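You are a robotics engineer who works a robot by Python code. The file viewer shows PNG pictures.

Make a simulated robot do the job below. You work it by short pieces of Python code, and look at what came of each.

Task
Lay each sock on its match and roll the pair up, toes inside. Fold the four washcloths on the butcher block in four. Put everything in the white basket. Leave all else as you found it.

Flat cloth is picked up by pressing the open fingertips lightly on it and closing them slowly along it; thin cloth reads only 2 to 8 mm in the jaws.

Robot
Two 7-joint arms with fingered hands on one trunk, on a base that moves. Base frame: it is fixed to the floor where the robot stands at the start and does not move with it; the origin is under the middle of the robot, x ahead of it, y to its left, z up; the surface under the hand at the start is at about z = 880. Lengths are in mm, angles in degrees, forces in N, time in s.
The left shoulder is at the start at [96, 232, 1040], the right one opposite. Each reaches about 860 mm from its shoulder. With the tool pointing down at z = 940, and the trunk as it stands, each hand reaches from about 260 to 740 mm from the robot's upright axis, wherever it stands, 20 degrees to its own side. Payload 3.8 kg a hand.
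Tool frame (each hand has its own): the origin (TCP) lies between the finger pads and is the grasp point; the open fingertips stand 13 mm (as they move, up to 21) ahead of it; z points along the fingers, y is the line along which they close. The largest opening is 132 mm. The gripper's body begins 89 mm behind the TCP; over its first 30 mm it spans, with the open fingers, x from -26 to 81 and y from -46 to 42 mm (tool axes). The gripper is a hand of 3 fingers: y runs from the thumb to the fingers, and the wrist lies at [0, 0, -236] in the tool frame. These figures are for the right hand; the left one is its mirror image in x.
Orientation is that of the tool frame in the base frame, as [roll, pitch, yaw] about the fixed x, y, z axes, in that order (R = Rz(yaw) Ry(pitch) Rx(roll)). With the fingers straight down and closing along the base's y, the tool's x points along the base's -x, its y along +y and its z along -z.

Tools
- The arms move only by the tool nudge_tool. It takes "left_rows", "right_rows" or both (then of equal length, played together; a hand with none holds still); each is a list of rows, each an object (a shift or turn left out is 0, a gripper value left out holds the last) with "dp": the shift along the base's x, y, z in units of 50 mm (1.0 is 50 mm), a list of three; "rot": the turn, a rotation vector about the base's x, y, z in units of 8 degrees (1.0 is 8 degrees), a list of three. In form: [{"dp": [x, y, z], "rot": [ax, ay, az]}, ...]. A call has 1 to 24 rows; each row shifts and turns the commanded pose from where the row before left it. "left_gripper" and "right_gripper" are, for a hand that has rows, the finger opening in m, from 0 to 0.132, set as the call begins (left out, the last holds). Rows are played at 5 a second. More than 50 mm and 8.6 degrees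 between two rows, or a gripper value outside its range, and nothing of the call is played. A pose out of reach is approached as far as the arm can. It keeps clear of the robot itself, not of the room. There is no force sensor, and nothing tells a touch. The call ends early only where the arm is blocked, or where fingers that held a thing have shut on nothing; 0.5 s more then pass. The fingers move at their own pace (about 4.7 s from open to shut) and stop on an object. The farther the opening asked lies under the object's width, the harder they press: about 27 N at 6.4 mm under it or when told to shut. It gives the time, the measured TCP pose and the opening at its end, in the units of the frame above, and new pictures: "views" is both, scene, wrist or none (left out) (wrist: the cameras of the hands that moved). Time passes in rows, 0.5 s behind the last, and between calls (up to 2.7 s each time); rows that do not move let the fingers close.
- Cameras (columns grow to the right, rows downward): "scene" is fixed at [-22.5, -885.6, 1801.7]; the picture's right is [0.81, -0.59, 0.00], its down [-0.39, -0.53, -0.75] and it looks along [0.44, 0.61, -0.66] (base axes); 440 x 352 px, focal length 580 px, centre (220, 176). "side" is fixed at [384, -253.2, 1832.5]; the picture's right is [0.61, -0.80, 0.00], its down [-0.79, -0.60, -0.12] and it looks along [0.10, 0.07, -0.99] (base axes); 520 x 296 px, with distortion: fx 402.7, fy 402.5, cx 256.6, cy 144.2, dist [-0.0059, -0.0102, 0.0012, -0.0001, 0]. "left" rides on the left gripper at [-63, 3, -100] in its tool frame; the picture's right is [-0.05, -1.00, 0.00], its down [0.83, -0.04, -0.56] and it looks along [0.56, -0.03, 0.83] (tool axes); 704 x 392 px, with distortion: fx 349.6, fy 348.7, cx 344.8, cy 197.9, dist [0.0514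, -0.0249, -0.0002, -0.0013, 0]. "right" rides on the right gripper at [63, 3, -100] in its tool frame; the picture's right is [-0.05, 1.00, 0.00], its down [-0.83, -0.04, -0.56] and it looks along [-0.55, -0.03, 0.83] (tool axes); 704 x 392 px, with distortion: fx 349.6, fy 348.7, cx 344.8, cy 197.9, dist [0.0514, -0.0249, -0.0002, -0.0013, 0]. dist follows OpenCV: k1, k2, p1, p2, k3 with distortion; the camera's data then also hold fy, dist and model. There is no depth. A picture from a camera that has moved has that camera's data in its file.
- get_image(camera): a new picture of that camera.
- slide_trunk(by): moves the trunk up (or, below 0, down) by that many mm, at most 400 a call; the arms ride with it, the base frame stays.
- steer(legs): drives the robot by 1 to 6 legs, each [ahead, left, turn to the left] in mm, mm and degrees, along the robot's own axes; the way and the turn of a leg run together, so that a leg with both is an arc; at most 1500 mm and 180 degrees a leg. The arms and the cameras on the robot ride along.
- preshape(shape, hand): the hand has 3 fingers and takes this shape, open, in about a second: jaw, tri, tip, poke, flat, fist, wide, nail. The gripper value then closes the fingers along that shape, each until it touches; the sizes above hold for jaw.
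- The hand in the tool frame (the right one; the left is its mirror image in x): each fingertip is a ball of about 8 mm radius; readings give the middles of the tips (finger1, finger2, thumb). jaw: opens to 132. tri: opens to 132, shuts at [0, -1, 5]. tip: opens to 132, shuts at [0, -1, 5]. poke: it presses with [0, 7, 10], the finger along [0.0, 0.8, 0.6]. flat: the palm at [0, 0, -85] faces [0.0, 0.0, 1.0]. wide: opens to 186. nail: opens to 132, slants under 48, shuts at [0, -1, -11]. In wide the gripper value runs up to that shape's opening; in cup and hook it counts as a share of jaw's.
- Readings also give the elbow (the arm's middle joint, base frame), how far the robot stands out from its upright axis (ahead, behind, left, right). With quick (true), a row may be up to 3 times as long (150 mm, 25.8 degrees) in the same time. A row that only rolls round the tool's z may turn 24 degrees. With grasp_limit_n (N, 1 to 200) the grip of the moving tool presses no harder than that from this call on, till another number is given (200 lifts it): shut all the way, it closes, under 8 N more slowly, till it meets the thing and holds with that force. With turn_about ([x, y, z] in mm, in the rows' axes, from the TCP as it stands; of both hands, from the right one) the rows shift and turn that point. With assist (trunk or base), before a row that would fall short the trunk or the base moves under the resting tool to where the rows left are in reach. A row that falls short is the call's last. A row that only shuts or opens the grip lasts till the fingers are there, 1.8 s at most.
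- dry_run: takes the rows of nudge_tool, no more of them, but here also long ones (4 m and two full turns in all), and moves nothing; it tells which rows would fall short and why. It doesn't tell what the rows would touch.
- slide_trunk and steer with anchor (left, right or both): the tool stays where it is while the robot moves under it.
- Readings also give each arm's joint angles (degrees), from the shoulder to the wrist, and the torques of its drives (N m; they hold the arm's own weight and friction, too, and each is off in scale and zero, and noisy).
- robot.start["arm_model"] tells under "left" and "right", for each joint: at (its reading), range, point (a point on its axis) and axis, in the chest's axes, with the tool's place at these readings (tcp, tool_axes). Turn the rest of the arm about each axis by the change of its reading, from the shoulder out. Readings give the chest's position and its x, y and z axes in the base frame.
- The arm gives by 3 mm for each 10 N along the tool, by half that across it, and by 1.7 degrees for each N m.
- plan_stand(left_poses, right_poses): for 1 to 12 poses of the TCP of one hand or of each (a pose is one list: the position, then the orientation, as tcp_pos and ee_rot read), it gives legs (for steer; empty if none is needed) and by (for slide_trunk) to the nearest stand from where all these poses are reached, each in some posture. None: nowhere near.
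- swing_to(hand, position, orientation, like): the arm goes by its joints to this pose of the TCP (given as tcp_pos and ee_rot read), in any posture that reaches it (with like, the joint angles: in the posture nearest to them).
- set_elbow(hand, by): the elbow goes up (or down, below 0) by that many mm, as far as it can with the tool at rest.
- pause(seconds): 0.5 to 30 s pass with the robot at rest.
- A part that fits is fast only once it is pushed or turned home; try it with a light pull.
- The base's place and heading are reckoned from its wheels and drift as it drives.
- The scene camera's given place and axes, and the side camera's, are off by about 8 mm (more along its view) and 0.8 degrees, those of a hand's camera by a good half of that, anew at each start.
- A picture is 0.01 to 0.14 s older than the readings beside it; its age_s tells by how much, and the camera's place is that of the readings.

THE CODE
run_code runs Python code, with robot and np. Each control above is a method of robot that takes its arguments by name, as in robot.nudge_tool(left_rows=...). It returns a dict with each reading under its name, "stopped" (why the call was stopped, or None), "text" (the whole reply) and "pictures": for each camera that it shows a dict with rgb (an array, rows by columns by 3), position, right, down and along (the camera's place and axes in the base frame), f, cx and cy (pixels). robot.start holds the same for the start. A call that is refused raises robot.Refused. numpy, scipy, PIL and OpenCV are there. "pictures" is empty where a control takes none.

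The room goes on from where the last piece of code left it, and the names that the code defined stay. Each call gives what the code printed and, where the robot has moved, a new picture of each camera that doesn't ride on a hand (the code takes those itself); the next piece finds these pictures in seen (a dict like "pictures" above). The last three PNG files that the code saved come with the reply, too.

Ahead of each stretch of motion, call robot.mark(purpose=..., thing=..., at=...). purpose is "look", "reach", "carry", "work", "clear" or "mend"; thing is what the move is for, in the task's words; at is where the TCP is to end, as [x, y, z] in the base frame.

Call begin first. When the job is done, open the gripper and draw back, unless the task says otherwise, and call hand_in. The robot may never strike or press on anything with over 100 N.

Request:
begin()

```text
The code runs in /workdir/runs/start0.
time_s: 0.0
left_tcp_pos: [510.0, -17.0, 1044.3]
left_ee_rot: [180.0, 0.1, -179.4]
left_opening: 131.9
left_shape: jaw
left_fingertips: [[-12.4, 73.5, 4.8], [12.5, 73.5, 4.4], [0.5, -74.6, 3.6]]
left_joint angles: [152.3, 38.9, -86.9, 70.9, -58.4, 99.7, -23.6]
left_joint torques: [15.0, 4.19, 4.26, -2.55, -0.28, -0.1, -0.05]
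left_elbow: [368.1, 237.9, 1215.1]
right_tcp_pos: [285.2, -242.4, 1096.0]
right_ee_rot: [-180.0, -0.5, 179.9]
right_opening: 131.9
right_shape: jaw
right_fingertips: [[11.8, 74.0, 5.3], [-12.5, 73.4, 4.8], [0.0, -75.2, 4.6]]
right_joint angles: [46.7, 137.0, 29.8, 115.8, -28.6, 101.7, 142.5]
right_joint torques: [2.63, 4.41, 4.3, -6.54, 0.05, 0.03, -0.01]
right_elbow: [101.0, -460.9, 1248.1]
trunk travel left (down, up): [-324.0, 158.0]
robot x, y, heading: [-1.9, 2.0, 0.1]
stands out: [590.0, 280.0, 310.0, 540.0]
chest position: [51.3, -0.2, 1023.6]
chest axes: [[0.8569, 0.0, -0.5155], [0.0, 1.0, 0.0], [0.5155, 0.0, 0.8569]]
at 0 s; pictures: scene, side
```

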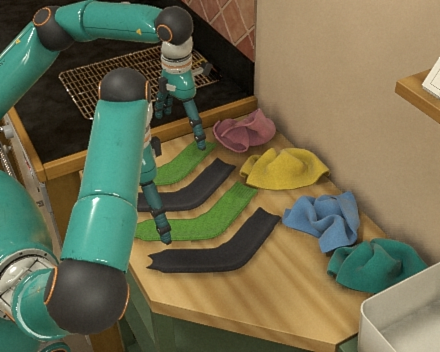

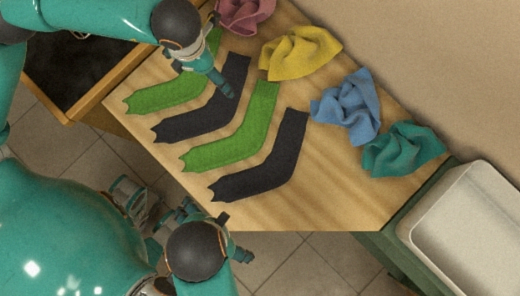

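```python
import numpy as np, cv2, json
from PIL import Image
print(robot.start.keys())
print(robot.start['text'])
print(json.dumps(robot.start['arm_model'],default=str)[:4000])
def save(p,name,s=3):
    im=Image.fromarray(np.asarray(p['rgb']).astype(np.uint8))
    im.resize((int(im.width*s),int(im.height*s)),Image.LANCZOS).save(name)
P={}
for c in ['scene','side','left','right']:
    r=robot.get_image(camera=c)
    P[c]=r['pictures'][c]
    print(c,{k:v for k,v in P[c].items() if k!='rgb'})
save(P['scene'],'scene.png',3); save(P['side'],'side.png',3)
save(P['left'],'left.png',2); save(P['right'],'right.png',2)
```

```text
dict_keys(['stopped', 'text', 'time_s', 'left_tcp_pos', 'left_ee_rot', 'left_opening', 'left_shape', 'left_fingertips', 'left_joint angles', 'left_joint torques', 'left_elbow', 'right_tcp_pos', 'right_ee_rot', 'right_opening', 'right_shape', 'right_fingertips', 'right_joint angles', 'right_joint torques', 'right_elbow', 'trunk travel left (down, up)', 'robot x, y, heading', 'stands out', 'chest position', 'chest axes', 'pictures', 'arm_model'])
time_s: 0.0
left_tcp_pos: [510.0, -17.0, 1044.3]
left_ee_rot: [180.0, 0.1, -179.4]
left_opening: 131.9
left_shape: jaw
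left_fingertips: [[-12.4, 73.5, 4.8], [12.5, 73.5, 4.4], [0.5, -74.6, 3.6]]
left_joint angles: [152.3, 38.9, -86.9, 70.9, -58.4, 99.7, -23.6]
left_joint torques: [15.0, 4.19, 4.26, -2.55, -0.28, -0.1, -0.05]
left_elbow: [368.1, 237.9, 1215.1]
right_tcp_pos: [285.2, -242.4, 1096.0]
right_ee_rot: [-180.0, -0.5, 179.9]
right_opening: 131.9
right_shape: jaw
right_fingertips: [[11.8, 74.0, 5.3], [-12.5, 73.4, 4.8], [0.0, -75.2, 4.6]]
right_joint angles: [46.7, 137.0, 29.8, 115.8, -28.6, 101.7, 142.5]
right_joint torques: [2.63, 4.41, 4.3, -6.54, 0.05, 0.03, -0.01]
right_elbow: [101.0, -460.9, 1248.1]
trunk travel left (down, up): [-324.0, 158.0]
robot x, y, heading: [-1.9, 2.0, 0.1]
stands out: [590.0, 280.0, 310.0, 540.0]
chest position: [51.3, -0.2, 1023.6]
chest axes: [[0.8569, 0.0, -0.5155], [0.0, 1.0, 0.0], [0.5155, 0.0, 0.8569]]
{"left": {"at": [152.27, 38.92, -86.85, 70.86, -58.4, 99.72, -23.57], "range": [[-66.0, 170.0], [-23.0, 147.0], [-147.0, 147.0], [2.0, 144.0], [-164.0, 164.0], [-115.0, 115.0], [-172.0, 172.0]], "point": [[20.0, 173.9, 0.0], [29.5, 231.5, 36.7], [71.3, 242.3, 123.3], [172.5, 237.9, 327.1], [208.0, 165.0, 385.1], [260.2, -17.0, 456.5], [288.6, -17.0, 409.4]], "axis": [[0.0, -0.9553, -0.2955], [-0.8852, -0.1375, 0.4445], [-0.4322, -0.1107, -0.895], [0.8933, 0.0833, -0.4417], [-0.2583, 0.8994, -0.3528], [0.7814, 0.4092, 0.4712], [-0.5163, -0.0001, 0.8564]], "slides": [false, false, false, false, false, false, false], "tcp": [382.3, -17.0, 254.1], "tool_axes": [[-0.8563, -0.0103, -0.5163], [-0.0088, 1.0, -0.0052], [0.5163, 0.0001, -0.8564]]}, "right": {"at": [46.66, 137.0, 29.85, 115.83, -28.63, 101.71, 142.53], "range": [[-66.0, 170.0], [-23.0, 147.0], [-147.0, 147.0], [2.0, 144.0], [-164.0, 164.0], [-115.0, 115.0], [-172.0, 172.0]], "point": [[20.0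, -173.9, 0.0], [34.8, -241.0, 6.1], [-0.1, -311.4, 62.4], [-73.4, -460.7, 217.9], [-40.3, -399.5, 289.4], [42.8, -242.4, 386.1], [70.7, -242.4, 338.7]], "axis": [[0.0, -0.9553, 0.2955], [-0.6863, -0.2149, -0.6948], [-0.3615, -0.7281, 0.5823], [-0.889, 0.4575, 0.0202], [0.4106, 0.7766, 0.4779], [-0.683, 0.6091, -0.4031], [0.5082, -0.0001, -0.8613]], "slides": [false, false, false, false, false, false, false], "tcp": [162.9, -242.4, 182.5], "tool_axes": [[-0.8613, 0.001, -0.5082], [0.0009, 1.0, 0.0005], [0.5082, -0.0001, -0.8613]]}}
scene {'position': array([ -22.5, -885.6, 1801.7]), 'right': array([ 0.8079, -0.5893,  0.    ]), 'down': array([-0.3879, -0.5318, -0.7528]), 'along': array([ 0.4436,  0.6082, -0.6583]), 'f': 579.5, 'cx': 220.0, 'cy': 176.0, 'age_s': 0.093}
side {'position': array([ 384. , -253.2, 1832.5]), 'right': array([ 0.6064, -0.7952,  0.    ]), 'down': array([-0.7894, -0.602 , -0.1204]), 'along': array([ 0.0957,  0.073 , -0.9927]), 'f': 402.7, 'cx': 256.6, 'cy': 144.2, 'fy': 402.5, 'dist': array([-0.0059, -0.0102,  0.0012, -0.0001,  0.    ]), 'model': 'radial', 'age_s': 0.09}
left {'position': array([ 572.9,  -14.3, 1144.5]), 'right': array([ 6.230e-02, -9.981e-01,  1.000e-04]), 'down': array([-0.8315, -0.0519,  0.553 ]), 'along': array([-0.5519, -0.0346, -0.8332]), 'f': 349.6, 'cx': 344.8, 'cy': 197.9, 'fy': 348.7, 'dist': array([ 0.0514, -0.0249, -0.0002, -0.0013,  0.    ]), 'model': 'radial', 'age_s': 0.082}
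right {'position': array([ 222.3, -239.1, 1196.7]), 'right': array([ 5.280e-02,  9.986e-01, -5.000e-04]), 'down': array([ 0.8345, -0.0439,  0.5493]), 'along': array([ 0.5485, -0.0294, -0.8356]), 'f': 349.6, 'cx': 344.8, 'cy': 197.9, 'fy': 348.7, 'dist': array([ 0.0514, -0.0249, -0.0002, -0.0013,  0.    ]), 'model': 'radial', 'age_s': 0.081}
at 0 s; pictures: side.png, left.png, right.png
```

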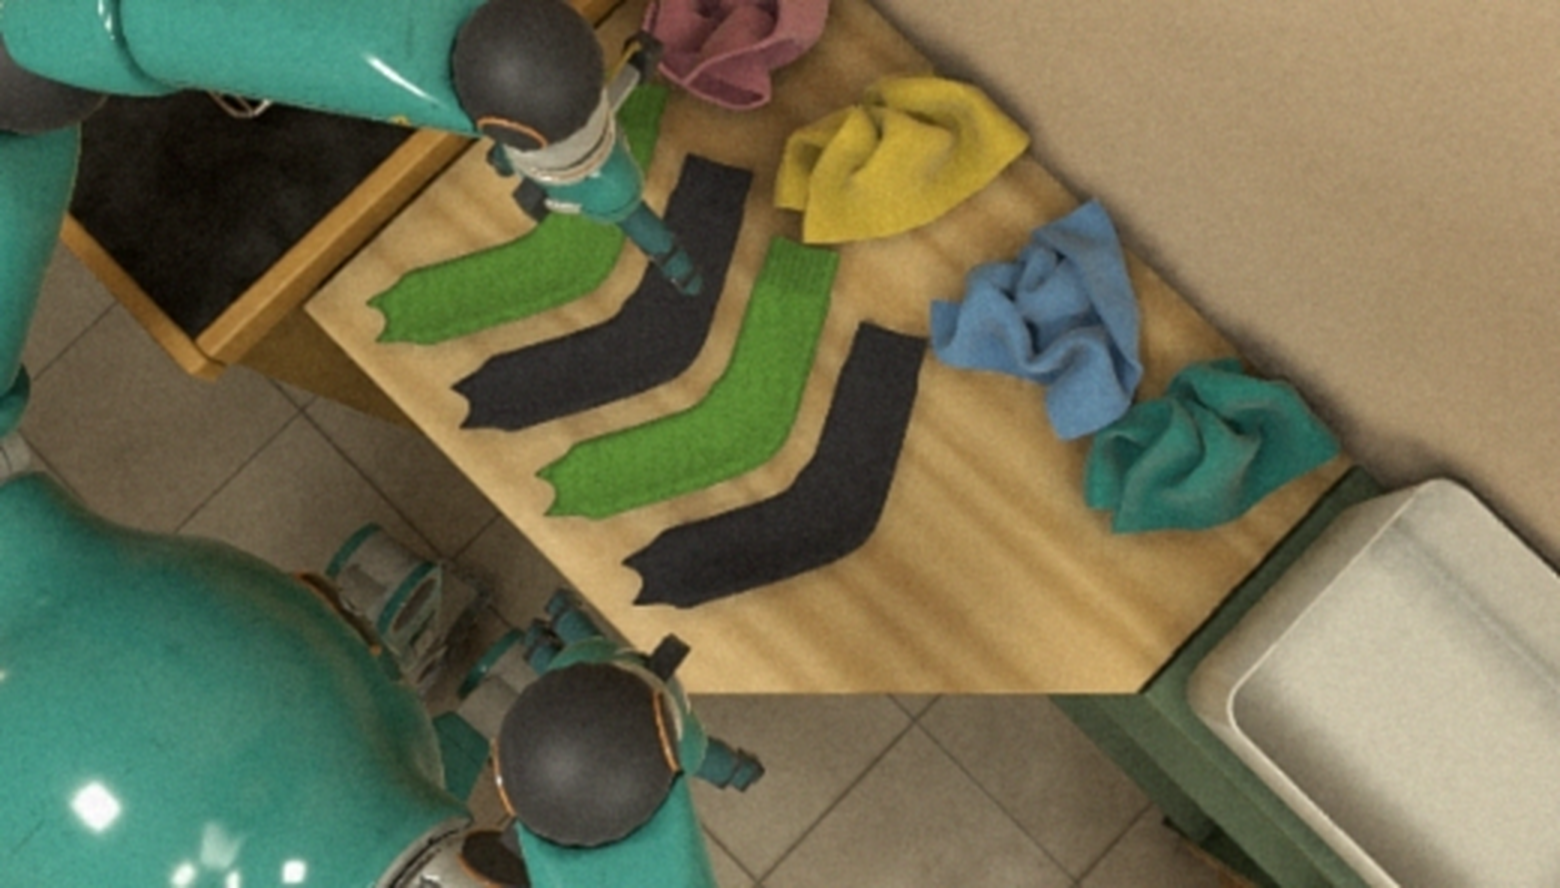

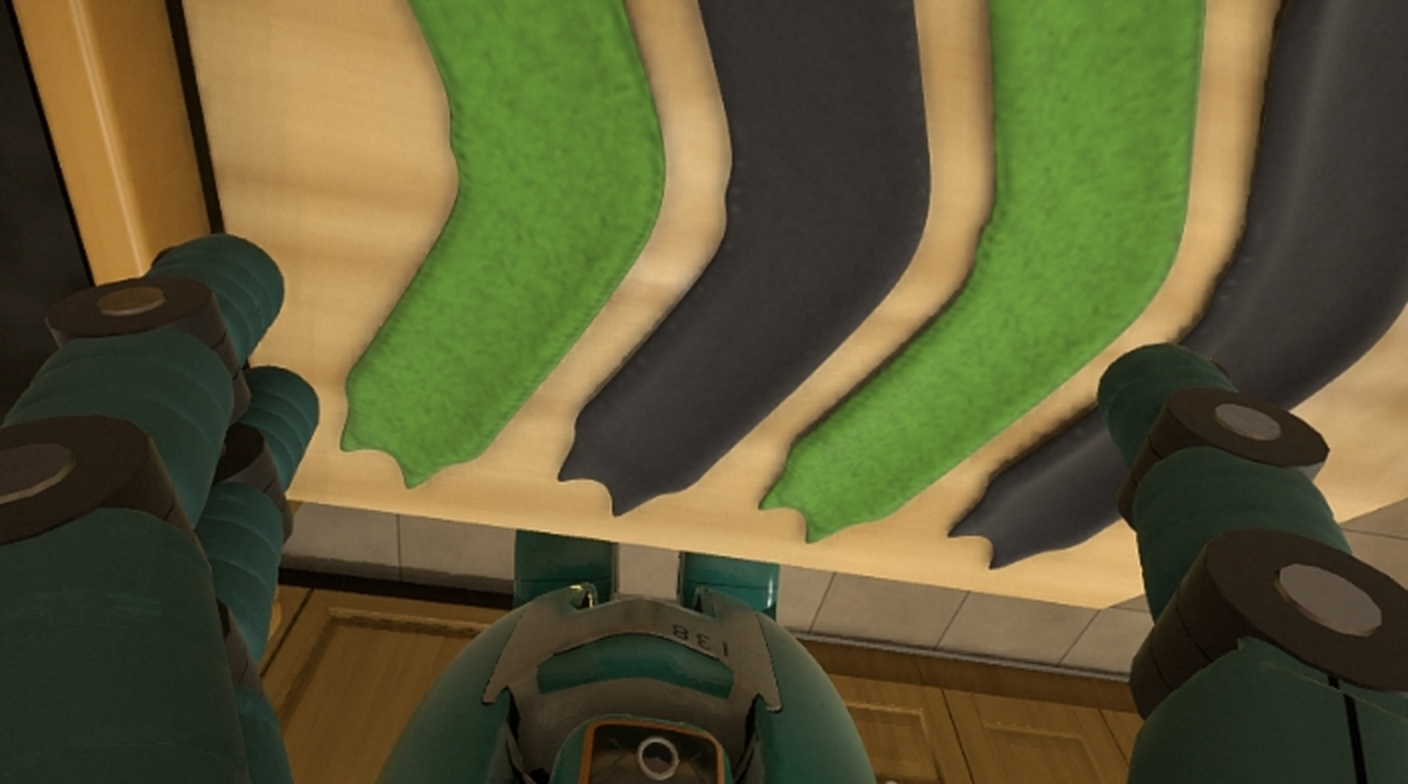

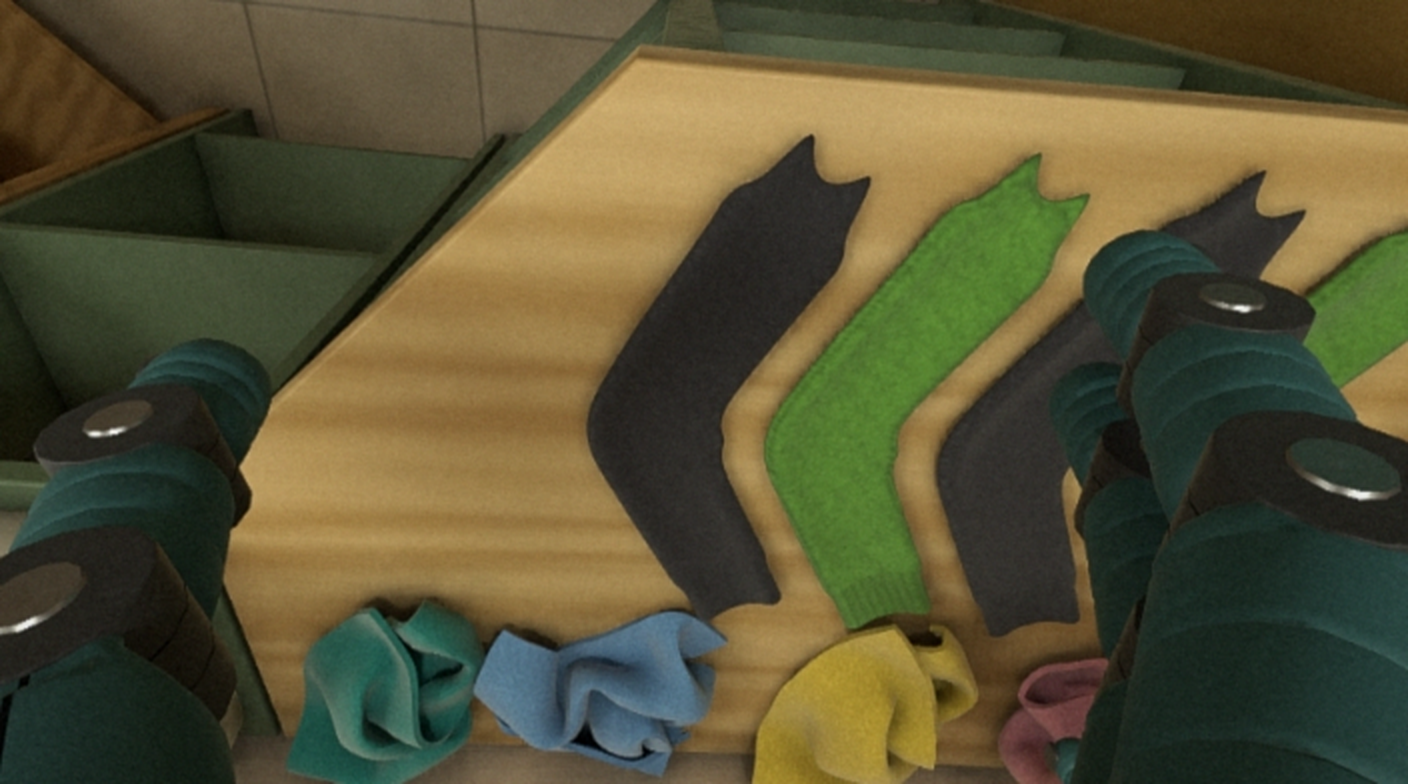

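```python
def proj(p,X):
    X=np.asarray(X,float); d=X-np.asarray(p['position'])
    x=d@np.asarray(p['right']); y=d@np.asarray(p['down']); z=d@np.asarray(p['along'])
    z=np.where(z<1,np.nan,z)
    x=x/z;y=y/z
    if 'dist' in p:
        k1,k2,p1,p2,k3=p['dist']; r2=x*x+y*y
        bad=r2>2.2
        f=1+k1*r2+k2*r2*r2+k3*r2**3
        x,y=x*f+2*p1*x*y+p2*(r2+2*x*x), y*f+p1*(r2+2*y*y)+2*p2*x*y
        x=np.where(bad,np.nan,x)
    return np.stack([p['f']*x+p['cx'],p.get('fy',p['f'])*y+p['cy']],-1)
def ray(p,u,v):
    K=np.array([[p['f'],0,p['cx']],[0,p.get('fy',p['f']),p['cy']],[0,0,1.]])
    d=np.array(p.get('dist',np.zeros(5)),float)
    x,y=cv2.undistortPoints(np.array([[[u,v]]],float),K,d)[0,0]
    r=x*np.asarray(p['right'])+y*np.asarray(p['down'])+np.asarray(p['along'])
    return r/np.linalg.norm(r)
def hit(p,u,v,z=880):
    r=ray(p,u,v); o=np.asarray(p['position']); return o+r*(z-o[2])/r[2]
def tri(*obs):
    A=np.zeros((3,3));b=np.zeros(3)
    for p,u,v in obs:
        r=ray(p,u,v);M=np.eye(3)-np.outer(r,r);A+=M;b+=M@np.asarray(p['position'])
    X=np.linalg.solve(A,b)
    return X,[float(np.linalg.norm(np.cross(X-np.asarray(p['position']),ray(p,u,v)))) for p,u,v in obs]
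def ortho(p,z=880,xr=(250,900),yr=(-650,250),s=1.5,grid=50,name=None,marks=()):
    # picture: up = +x, left = +y
    H=int((xr[1]-xr[0])*s);W=int((yr[1]-yr[0])*s)
    xs=xr[1]-(np.arange(H)+.5)/s; ys=yr[1]-(np.arange(W)+.5)/s
    X=np.stack(np.broadcast_arrays(xs[:,None],ys[None,:],np.full((1,1),float(z))),-1)
    uv=np.nan_to_num(proj(p,X),nan=-10).astype(np.float32)
    im=cv2.remap(np.asarray(p['rgb']).astype(np.uint8),uv[...,0],uv[...,1],cv2.INTER_CUBIC)
    if grid:
        ov=im.copy()
        for x in range(int(np.ceil(xr[0]/grid)*grid),int(xr[1])+1,grid):
            r=int((xr[1]-x)*s); cv2.line(ov,(0,r),(W,r),(255,255,255),1)
        for y in range(int(np.ceil(yr[0]/grid)*grid),int(yr[1])+1,grid):
            c=int((yr[1]-y)*s); cv2.line(ov,(c,0),(c,H),(255,255,255),1)
        im=cv2.addWeighted(ov,.28,im,.72,0)
        for x in range(int(np.ceil(xr[0]/grid)*grid),int(xr[1])+1,grid):
            r=int((xr[1]-x)*s); cv2.putText(im,str(x),(2,r-2),0,.45,(255,255,0),1,cv2.LINE_AA)
        for y in range(int(np.ceil(yr[0]/grid)*grid),int(yr[1])+1,grid):
            c=int((yr[1]-y)*s); cv2.putText(im,str(y),(c+2,12),0,.45,(255,255,0),1,cv2.LINE_AA)
    for m in marks:
        cv2.drawMarker(im,(int((yr[1]-m[1])*s),int((xr[1]-m[0])*s)),(255,0,0),cv2.MARKER_CROSS,10,1)
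    if name: Image.fromarray(im).save(name)
    return im
ortho(P['side'],name='o_side.png',yr=(-900,300),xr=(200,900),s=1.3)
ortho(P['right'],name='o_right.png',yr=(-900,300),xr=(200,900),s=1.3)
save(P['scene'],'scene.png',3)
```

```text
at 0 s; pictures: o_side.png, o_right.png, scene.png
```

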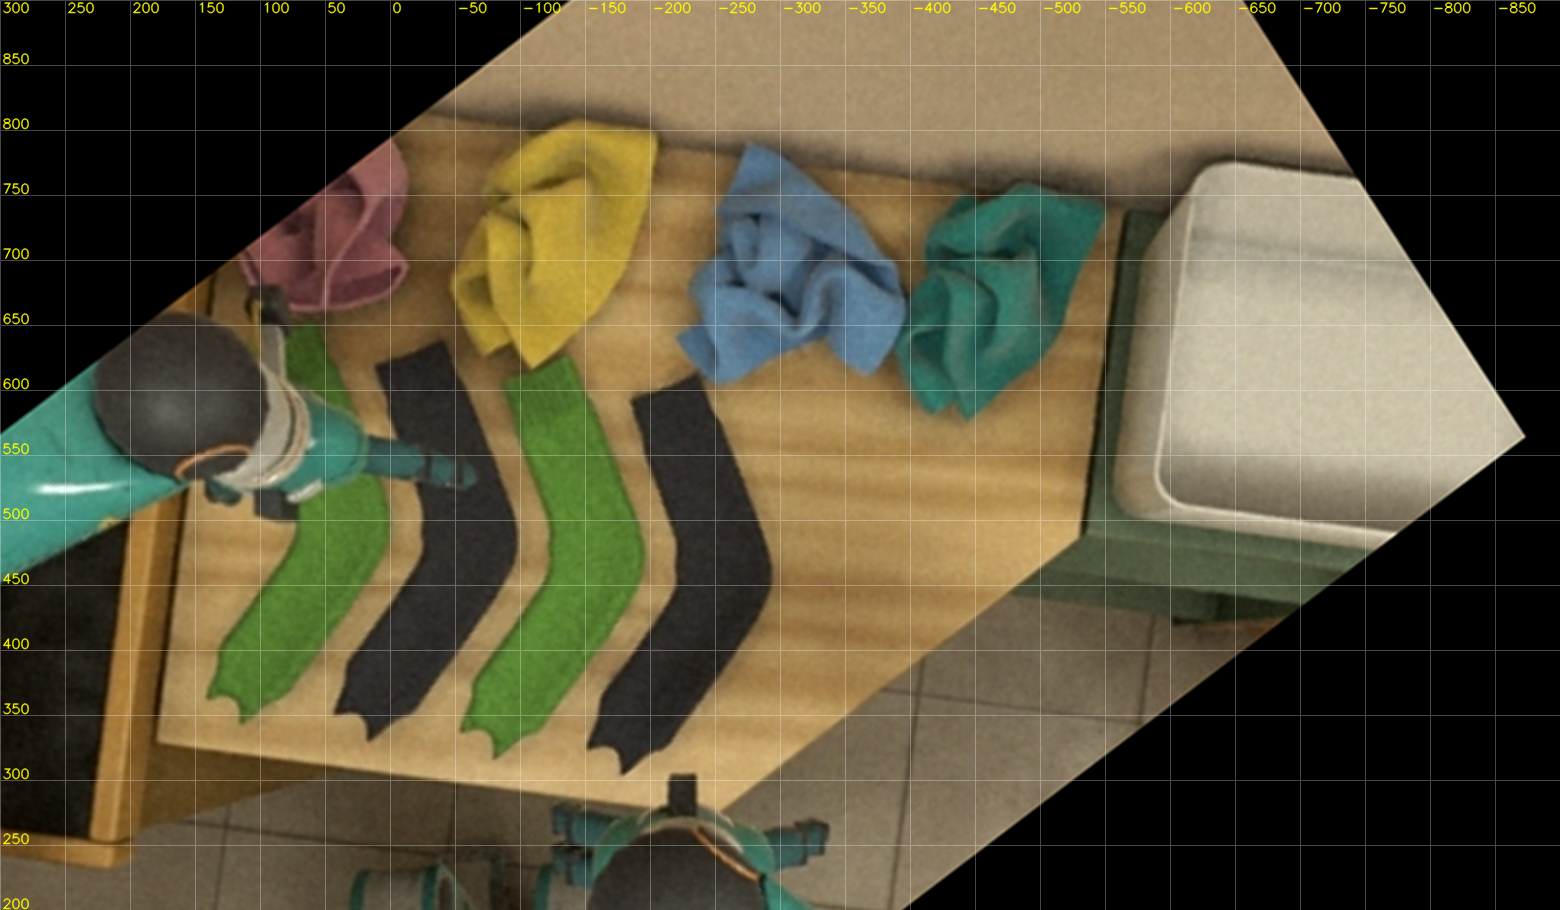

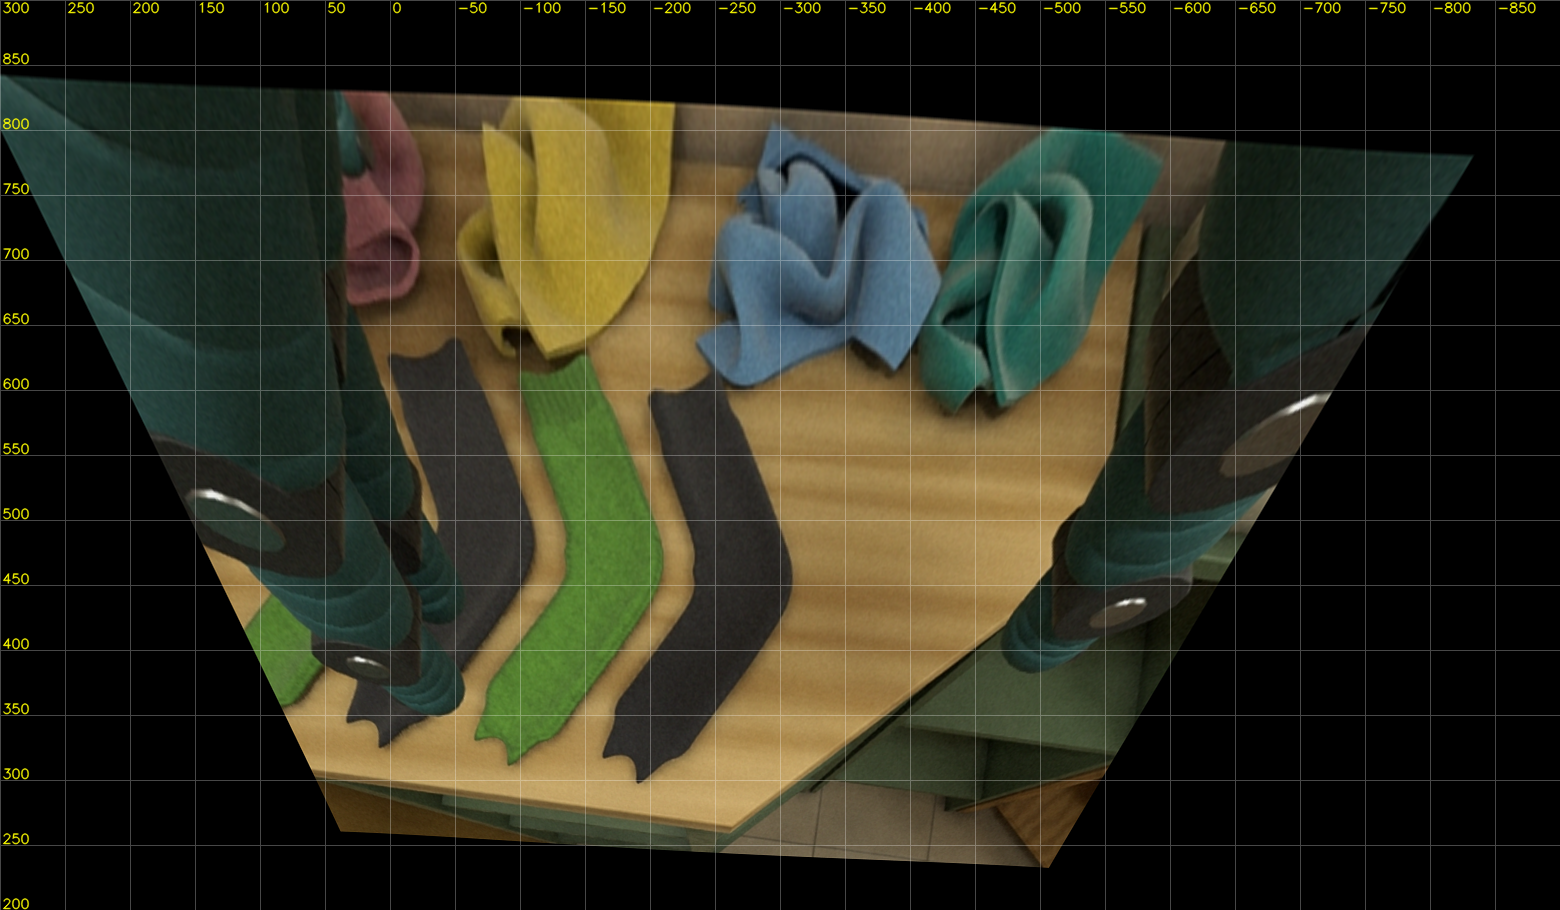

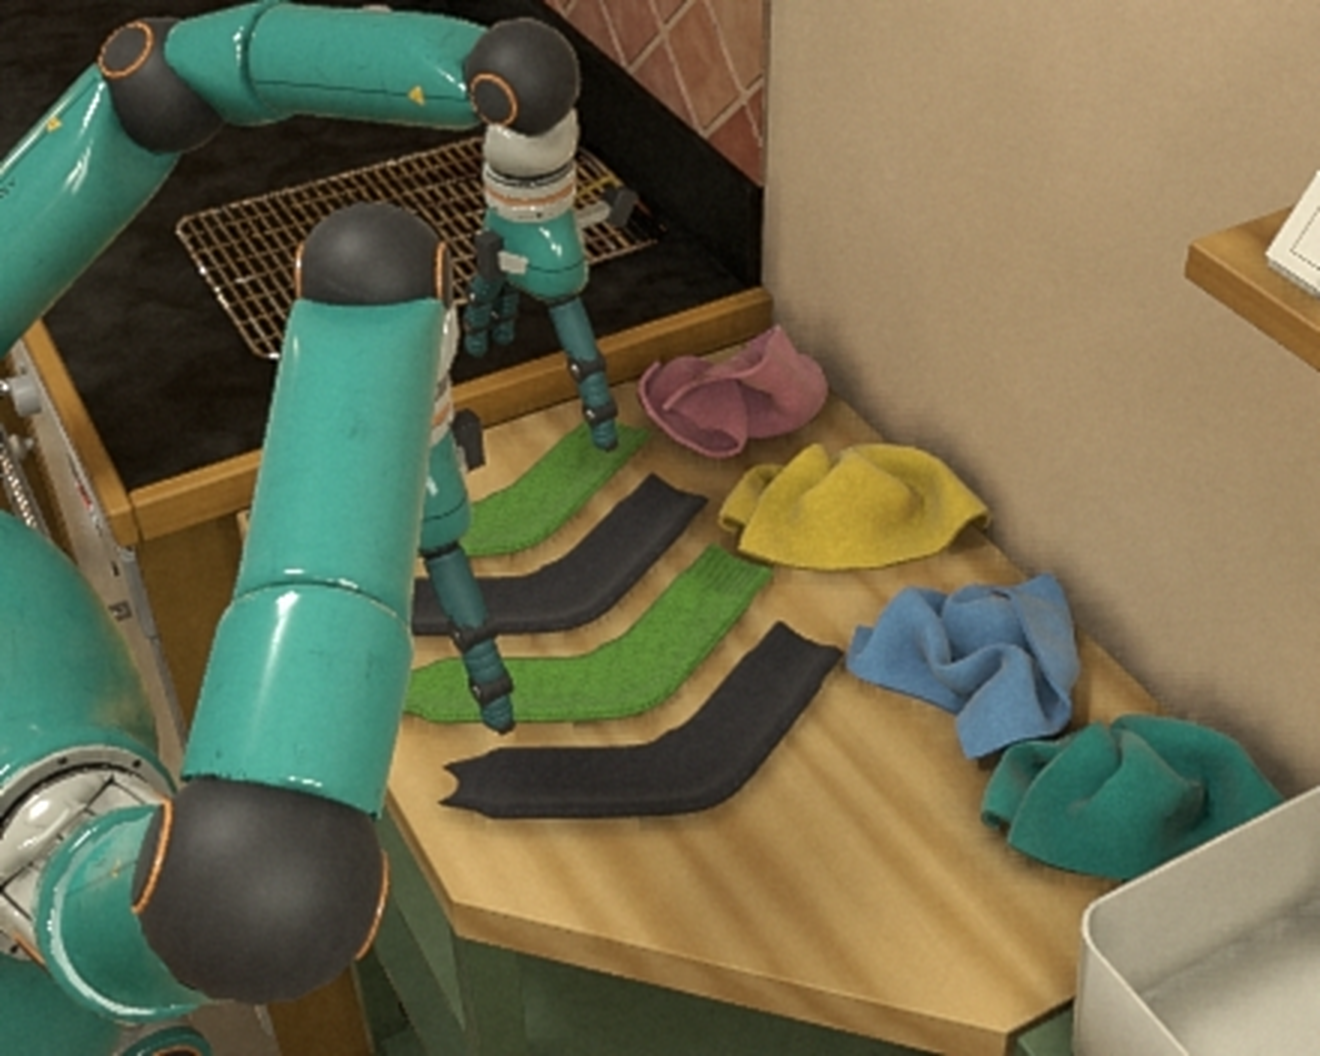

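```python
# pixel coords (original resolution) from enlarged pictures
def px(u,v,s): return ((u+.5)/s-.5,(v+.5)/s-.5)
L={'B2a':(948,535),'B2b':(993,568),'G2a':(760,506),'G2b':(809,542),'B1a':(558,479),'B1b':(616,517),'G1a':(342,448),'G1b':(410,488),'corner':(1103,609)}
R={'B2a':(871,177),'B2b':(811,135),'G2a':(1089,194),'G2b':(1039,153),'B1a':(1306,210),'B1b':(1265,171),'corner':(640,56)}
S={'B2a':(621,563),'B2b':(634,604),'G2a':(535,474),'G2b':(546,514),'B1a':(450,387),'B1b':(460,428),'G1a':(366,302),'G1b':(376,341)}
for k in L:
    if k in R:
        X,e=tri((P['left'],*px(*L[k],2)),(P['right'],*px(*R[k],2)))
        print(k,X.round(1),np.round(e,1),'| L',hit(P['left'],*px(*L[k],2)).round(1),'R',hit(P['right'],*px(*R[k],2)).round(1), 'S',hit(P['side'],*px(*S[k],3)).round(1) if k in S else '')
ortho(P['left'],name='o_left.png',yr=(-500,300),xr=(200,750),s=1.8)
ortho(P['scene'],name='o_scene.png',yr=(-900,300),xr=(200,900),s=1.3)
```

```text
B2a [ 318. -164.  879.] [1.1 1.1] | L [ 319.6 -164.3  880. ] R [ 317.1 -163.3  880. ] S [ 323.3 -151.8  880. ]
B2b [ 298.  -192.3  881.5] [1.4 1.4] | L [ 297.2 -194.5  880. ] R [ 297.6 -190.8  880. ] S [ 304.5 -179.5  880. ]
G2a [331.4 -64.8 878.3] [0.4 0.4] | L [333.2 -64.8 880. ] R [330.7 -65.3 880. ] S [337.1 -54.3 880. ]
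G2b [310.9 -92.6 881.5] [0.4 0.4] | L [309.7 -93.4 880. ] R [311.2 -91.5 880. ] S [317.7 -81.  880. ]
B1a [344.4  35.9 878.5] [1. 1.] | L [344.9  36.4 880. ] R [344.   33.4 880. ] S [350.4  43.3 880. ]
B1b [324.1   7.1 882.4] [0.7 0.7] | L [321.2   7.9 880. ] R [325.    8.2 880. ] S [329.6  16.1 880. ]
corner [ 265.2 -264.3  877.3] [2.9 2.9] | L [ 269.4 -264.5  880. ] R [ 263.2 -261.7  880. ] S
at 0 s; pictures: o_left.png, o_scene.png
```

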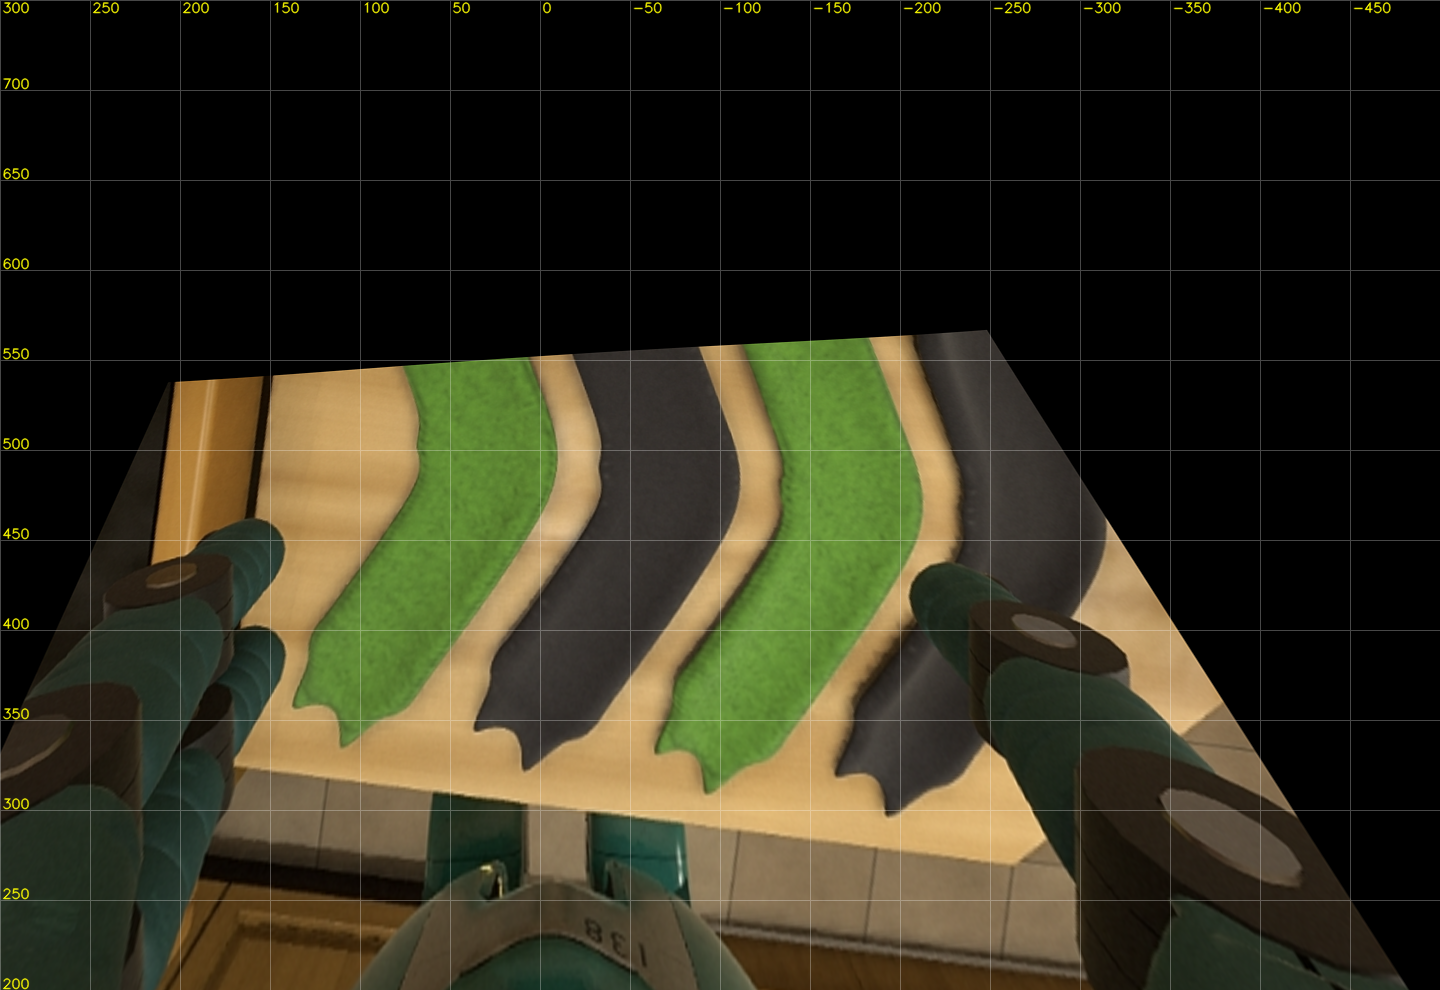

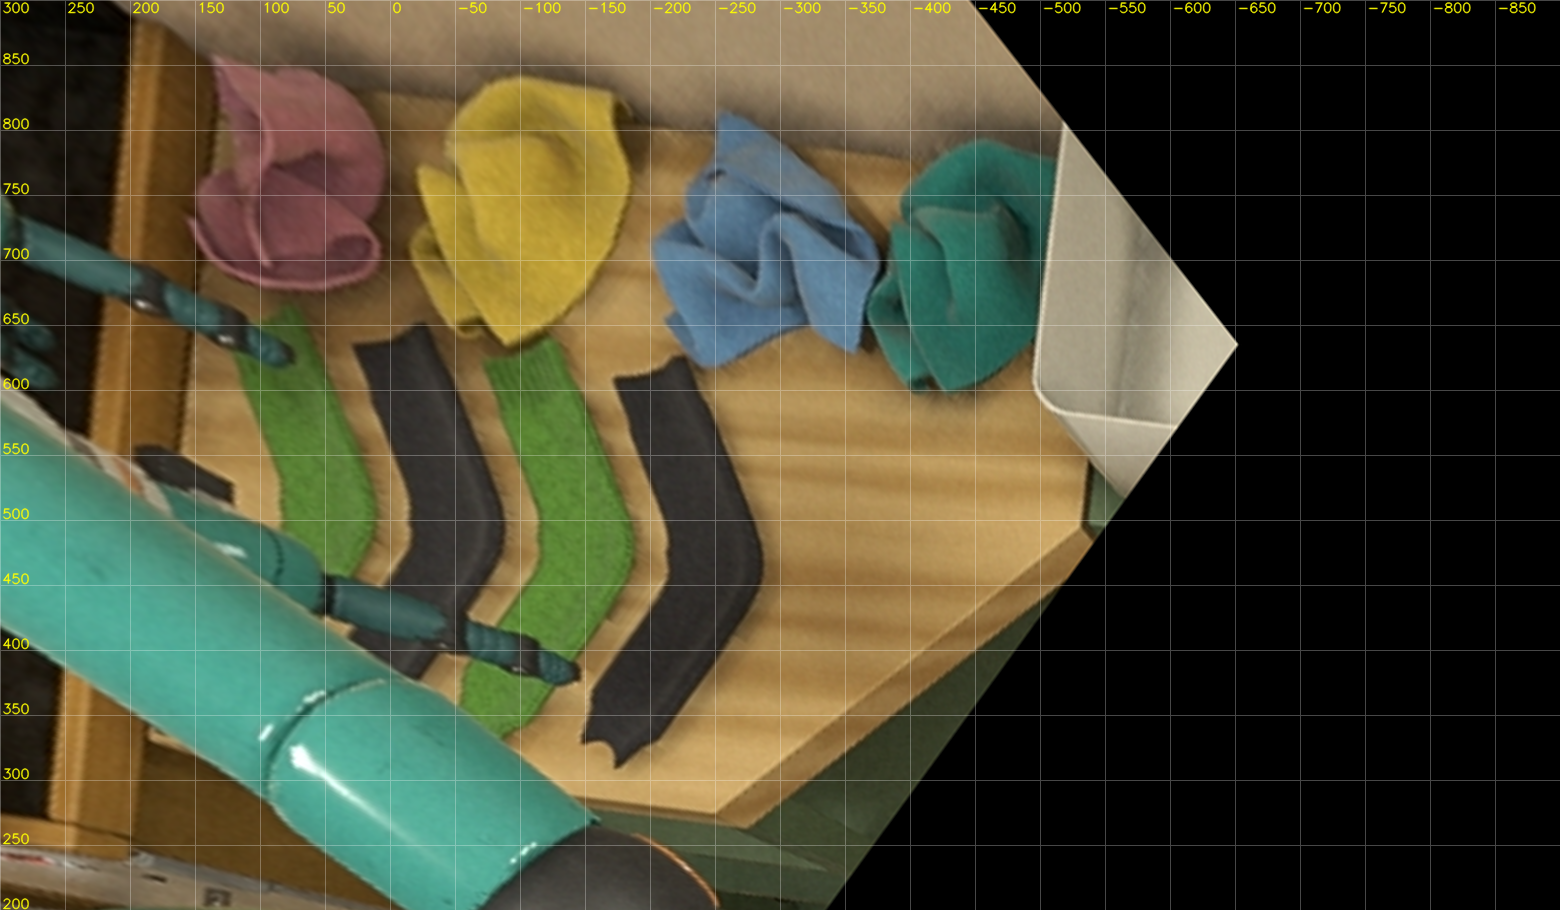

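```python
from scipy.spatial.transform import Rotation as Rot
from scipy.optimize import least_squares
W={k:(hit(P['left'],*px(*L[k],2))+hit(P['right'],*px(*R[k],2)))/2 if k in R else hit(P['left'],*px(*L[k],2)) for k in L}
R2={'B2c':(779,601),'G2c':(931,612),'B1c':(1078,620),'B1d':(992,636),'G2d':(848,630),'B2d':(703,617),'c2':(208,450)}
for k in ['B2c','G2c','B1c','B1d','G2d','B2d']: W[k]=hit(P['right'],*px(*R2[k],2),z=882)
S.update({'B2c':(862,321),'B2d':(926,339),'G2c':(777,236),'G2d':(839,252),'B1c':(689,154),'B1d':(753,172)})
SC={'B2a':(443,768),'B2b':(440,803),'B2c':(779,621),'B2d':(843,650),'G2c':(712,544),'G2d':(774,567),'B1c':(653,474),'B1d':(708,498),'corner':(455,905)}
def T(pos,rpy): return np.array(pos,float),Rot.from_euler('xyz',rpy,degrees=True).as_matrix()
st=robot.start
def tips(r,h):
    p,Rm=T(r[h+'_tcp_pos'],r[h+'_ee_rot']); return p+np.array(r[h+'_fingertips'])@Rm.T
tl=tips(st,'left');tr=tips(st,'right');print(tl,tr)
W['lth']=tl[2];W['rth']=tr[2]
SC['lth']=(605,436);SC['rth']=(498,716)
S['lth']=(690,283);S['rth']=(752,772)
# shared unknown corners
def adj(p,v):
    q=dict(p);Rm=Rot.from_rotvec(np.radians(v[3:6])).as_matrix()
    q['position']=np.asarray(p['position'])+v[:3]
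    for k in ['right','down','along']: q[k]=Rm@np.asarray(p[k])
    return q
sh={'tr':((1142,691),(1005,1035)),'tl':((305,305),(238,514))}
def res(v):
    a=adj(P['side'],v[:6]);b=adj(P['scene'],v[6:12]);r=[]
    for k in S: r+=list((proj(a,W[k])-px(*S[k],3))/(1.5 if 'th' in k else .8))
    for k in SC: r+=list((proj(b,W[k])-px(*SC[k],3))/(1.5 if 'th' in k else .8))
    for i,k in enumerate(sh):
        X=np.r_[v[12+2*i:14+2*i],878]
        r+=list((proj(a,X)-px(*sh[k][0],3))/.8)+list((proj(b,X)-px(*sh[k][1],3))/.8)
    r+=list(v[:3]/8)+list(v[3:6]/.7)+list(v[6:9]/8)+list(v[9:12]/.7)
    return np.array(r)
o=least_squares(res,np.r_[np.zeros(12),485,-550,325,175]);print(o.x.round(2));print(res(o.x).round(1))
CAL={'side':o.x[:6].copy(),'scene':o.x[6:12].copy()}
def cam(name):
    p=robot.get_image(camera=name)['pictures'][name]
    return adj(p,CAL[name]) if name in CAL else p
sd=adj(P['side'],CAL['side']);sc=adj(P['scene'],CAL['scene'])
print('basket rim corner',tri((sd,*px(1232,705,3)),(sc,*px(1085,915,3))))
print('stove corner',tri((sd,*px(205,365,3)),(sc,*px(128,500,3))))
for z in (980,1000,1020,1040): print(z,[hit(sd,*px(*q,3),z=z).round() for q in [(1232,705),(1440,480),(1375,888),(1560,570)]])
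for z in (1100,1200,1300,1400): print('shelf',z,[hit(sc,*px(*q,3),z=z).round() for q in [(1188,247),(1290,208),(1320,330)]])
for z in (0,300,500): print('wood',z,[hit(P['right'],*px(*q,2),z=z).round() for q in [(165,120),(20,0),(0,195),(250,112),(500,137)]])
```

```text
[[ 521.6380022    56.6259076  1039.52164938]
 [ 496.73870731   56.36515326 1039.8781901 ]
 [ 510.28750611  -91.60107972 1040.69913282]] [[ 273.48337101 -168.3794379  1090.80317493]
 [ 297.7857248  -169.02185446 1091.09110108]
 [ 285.0286093  -317.5998154  1091.40017515]]
[ 1.3900e+00 -3.2700e+00  1.8580e+01 -5.7000e-01  4.0000e-01 -2.7000e-01
  2.7100e+00 -1.0080e+01  1.1600e+01 -2.0000e-01  1.2500e+00 -6.1000e-01
  4.8239e+02 -5.5108e+02  3.2703e+02  1.7232e+02]
[ 0.9  0.   0.7  0.9  0.7  0.5  0.4  1.3 -0.2  0.8 -0.5  0.6 -1.2 -0.2
 -2.   1.3  1.5 -1.3 -0.1  1.4  0.3 -2.4  1.3  0.6  1.1 -1.9  0.4  0.7
 -1.3 -2.1 -1.1 -3.2 -0.  -0.3 -0.5  1.9  1.1  0.7 -1.4  1.5  1.1 -0.8
 -0.1  1.5 -0.  -0.5 -0.6  0.6 -0.4 -2.7 -1.3 -1.3  0.1  0.3 -2.3  0.8
  1.8 -0.4  0.5  0.5 -0.3 -0.9  0.2 -0.4  2.3 -0.8  0.6 -0.4  0.3 -1.3
  1.4 -0.3  1.8 -0.9]
basket rim corner (array([ 502.28379358, -569.99896936, 1003.83361526]), [0.7865642981166219, 0.7865642981168046])
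stove corner (array([247.24373439, 184.10871407, 925.37934412]), [0.7491275320923819, 0.7491275320924574])
980 [array([ 506., -579.,  980.]), array([ 730., -609.,  980.]), array([ 463., -732.,  980.]), array([ 728., -715.,  980.])]
1000 [array([ 503., -572., 1000.]), array([ 722., -601., 1000.]), array([ 462., -721., 1000.]), array([ 720., -705., 1000.])]
1020 [array([ 501., -565., 1020.]), array([ 714., -593., 1020.]), array([ 460., -710., 1020.]), array([ 712., -694., 1020.])]
1040 [array([ 498., -557., 1040.]), array([ 706., -585., 1040.]), array([ 458., -699., 1040.]), array([ 704., -684., 1040.])]
shelf 1100 [array([ 939., -245., 1100.]), array([1041., -256., 1100.]), array([ 929., -370., 1100.])]
shelf 1200 [array([ 805., -336., 1200.]), array([ 893., -346., 1200.]), array([ 796., -444., 1200.])]
shelf 1300 [array([ 670., -427., 1300.]), array([ 744., -436., 1300.]), array([ 663., -518., 1300.])]
shelf 1400 [array([ 536., -518., 1400.]), array([ 595., -525., 1400.]), array([ 530., -591., 1400.])]
wood 0 [array([  437., -1088.,     0.]), array([  263., -1221.,     0.]), array([  542., -1417.,     0.]), array([ 430., -950.,    0.]), array([ 484., -564.,    0.])]
wood 300 [array([ 383., -875.,  300.]), array([ 253., -975.,  300.]), array([  462., -1122.,   300.]), array([ 378., -772.,  300.]), array([ 419., -483.,  300.])]
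wood 500 [array([ 347., -733.,  500.]), array([ 246., -811.,  500.]), array([ 408., -925.,  500.]), array([ 343., -653.,  500.]), array([ 375., -428.,  500.])]
at 0 s; pictures: none, as the robot has not moved
```

```python
from scipy.ndimage import gaussian_filter as gf
def hp(im):
    g=im.astype(float).mean(2); return gf(g,1.0)-gf(g,6)
def sweep(pa,pb,xr,yr,zs,s=1.5,sh=0):
    out=[]
    for z in zs:
        a=hp(ortho(pa,z,xr,yr,s,0));b=hp(ortho(pb,z,(xr[0]-sh,xr[1]+sh),(yr[0]-sh,yr[1]+sh),s,0))
        m=cv2.matchTemplate(b.astype(np.float32),a.astype(np.float32),cv2.TM_CCOEFF_NORMED)
        i=np.unravel_index(m.argmax(),m.shape); out.append((z,round(float(m.max()),2),np.round(np.array(i)/s-sh,1)))
    return out
print(sweep(P['left'],P['right'],(430,530),(-185,-148),range(878,900,2),s=2,sh=3))
print(sweep(P['left'],P['right'],(350,390),(-130,-96),range(878,900,2),s=2,sh=3))
def crop(p,box,s,name,gamma=1):
    im=np.asarray(p['rgb'])[box[1]:box[3],box[0]:box[2]].astype(float)/255
    im=Image.fromarray((im**gamma*255).astype(np.uint8)); im.resize((im.width*s,im.height*s),Image.BICUBIC).save(name)
crop(P['right'],(280,50,670,340),4,'c1.png',.6)
crop(P['left'],(260,100,640,300),4,'c2.png',.6)
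```

```text
[(878, 0.57, array([ 0., -2.])), (880, 0.57, array([ 2.5, -0.5])), (882, 0.33, array([3., 1.])), (884, 0.08, array([-2. ,  0.5])), (886, 0.08, array([ 1., -3.])), (888, 0.1, array([ 3. , -2.5])), (890, 0.08, array([ 3., -2.])), (892, 0.08, array([3., 3.])), (894, 0.06, array([ 1.5, -3. ])), (896, 0.04, array([ 3., -3.])), (898, 0.06, array([ 3. , -2.5]))]
[(878, 0.48, array([-3. , -2.5])), (880, 0.48, array([-1., -1.])), (882, 0.46, array([1.5, 0.5])), (884, 0.39, array([3., 2.])), (886, 0.28, array([3. , 1.5])), (888, 0.06, array([ 3., -3.])), (890, 0.08, array([-0.5,  0. ])), (892, 0.1, array([1.5, 2. ])), (894, 0.15, array([ 2.5, -3. ])), (896, 0.13, array([ 3., -3.])), (898, 0.1, array([ 3., -2.]))]
at 0 s; pictures: c1.png, c2.png
```

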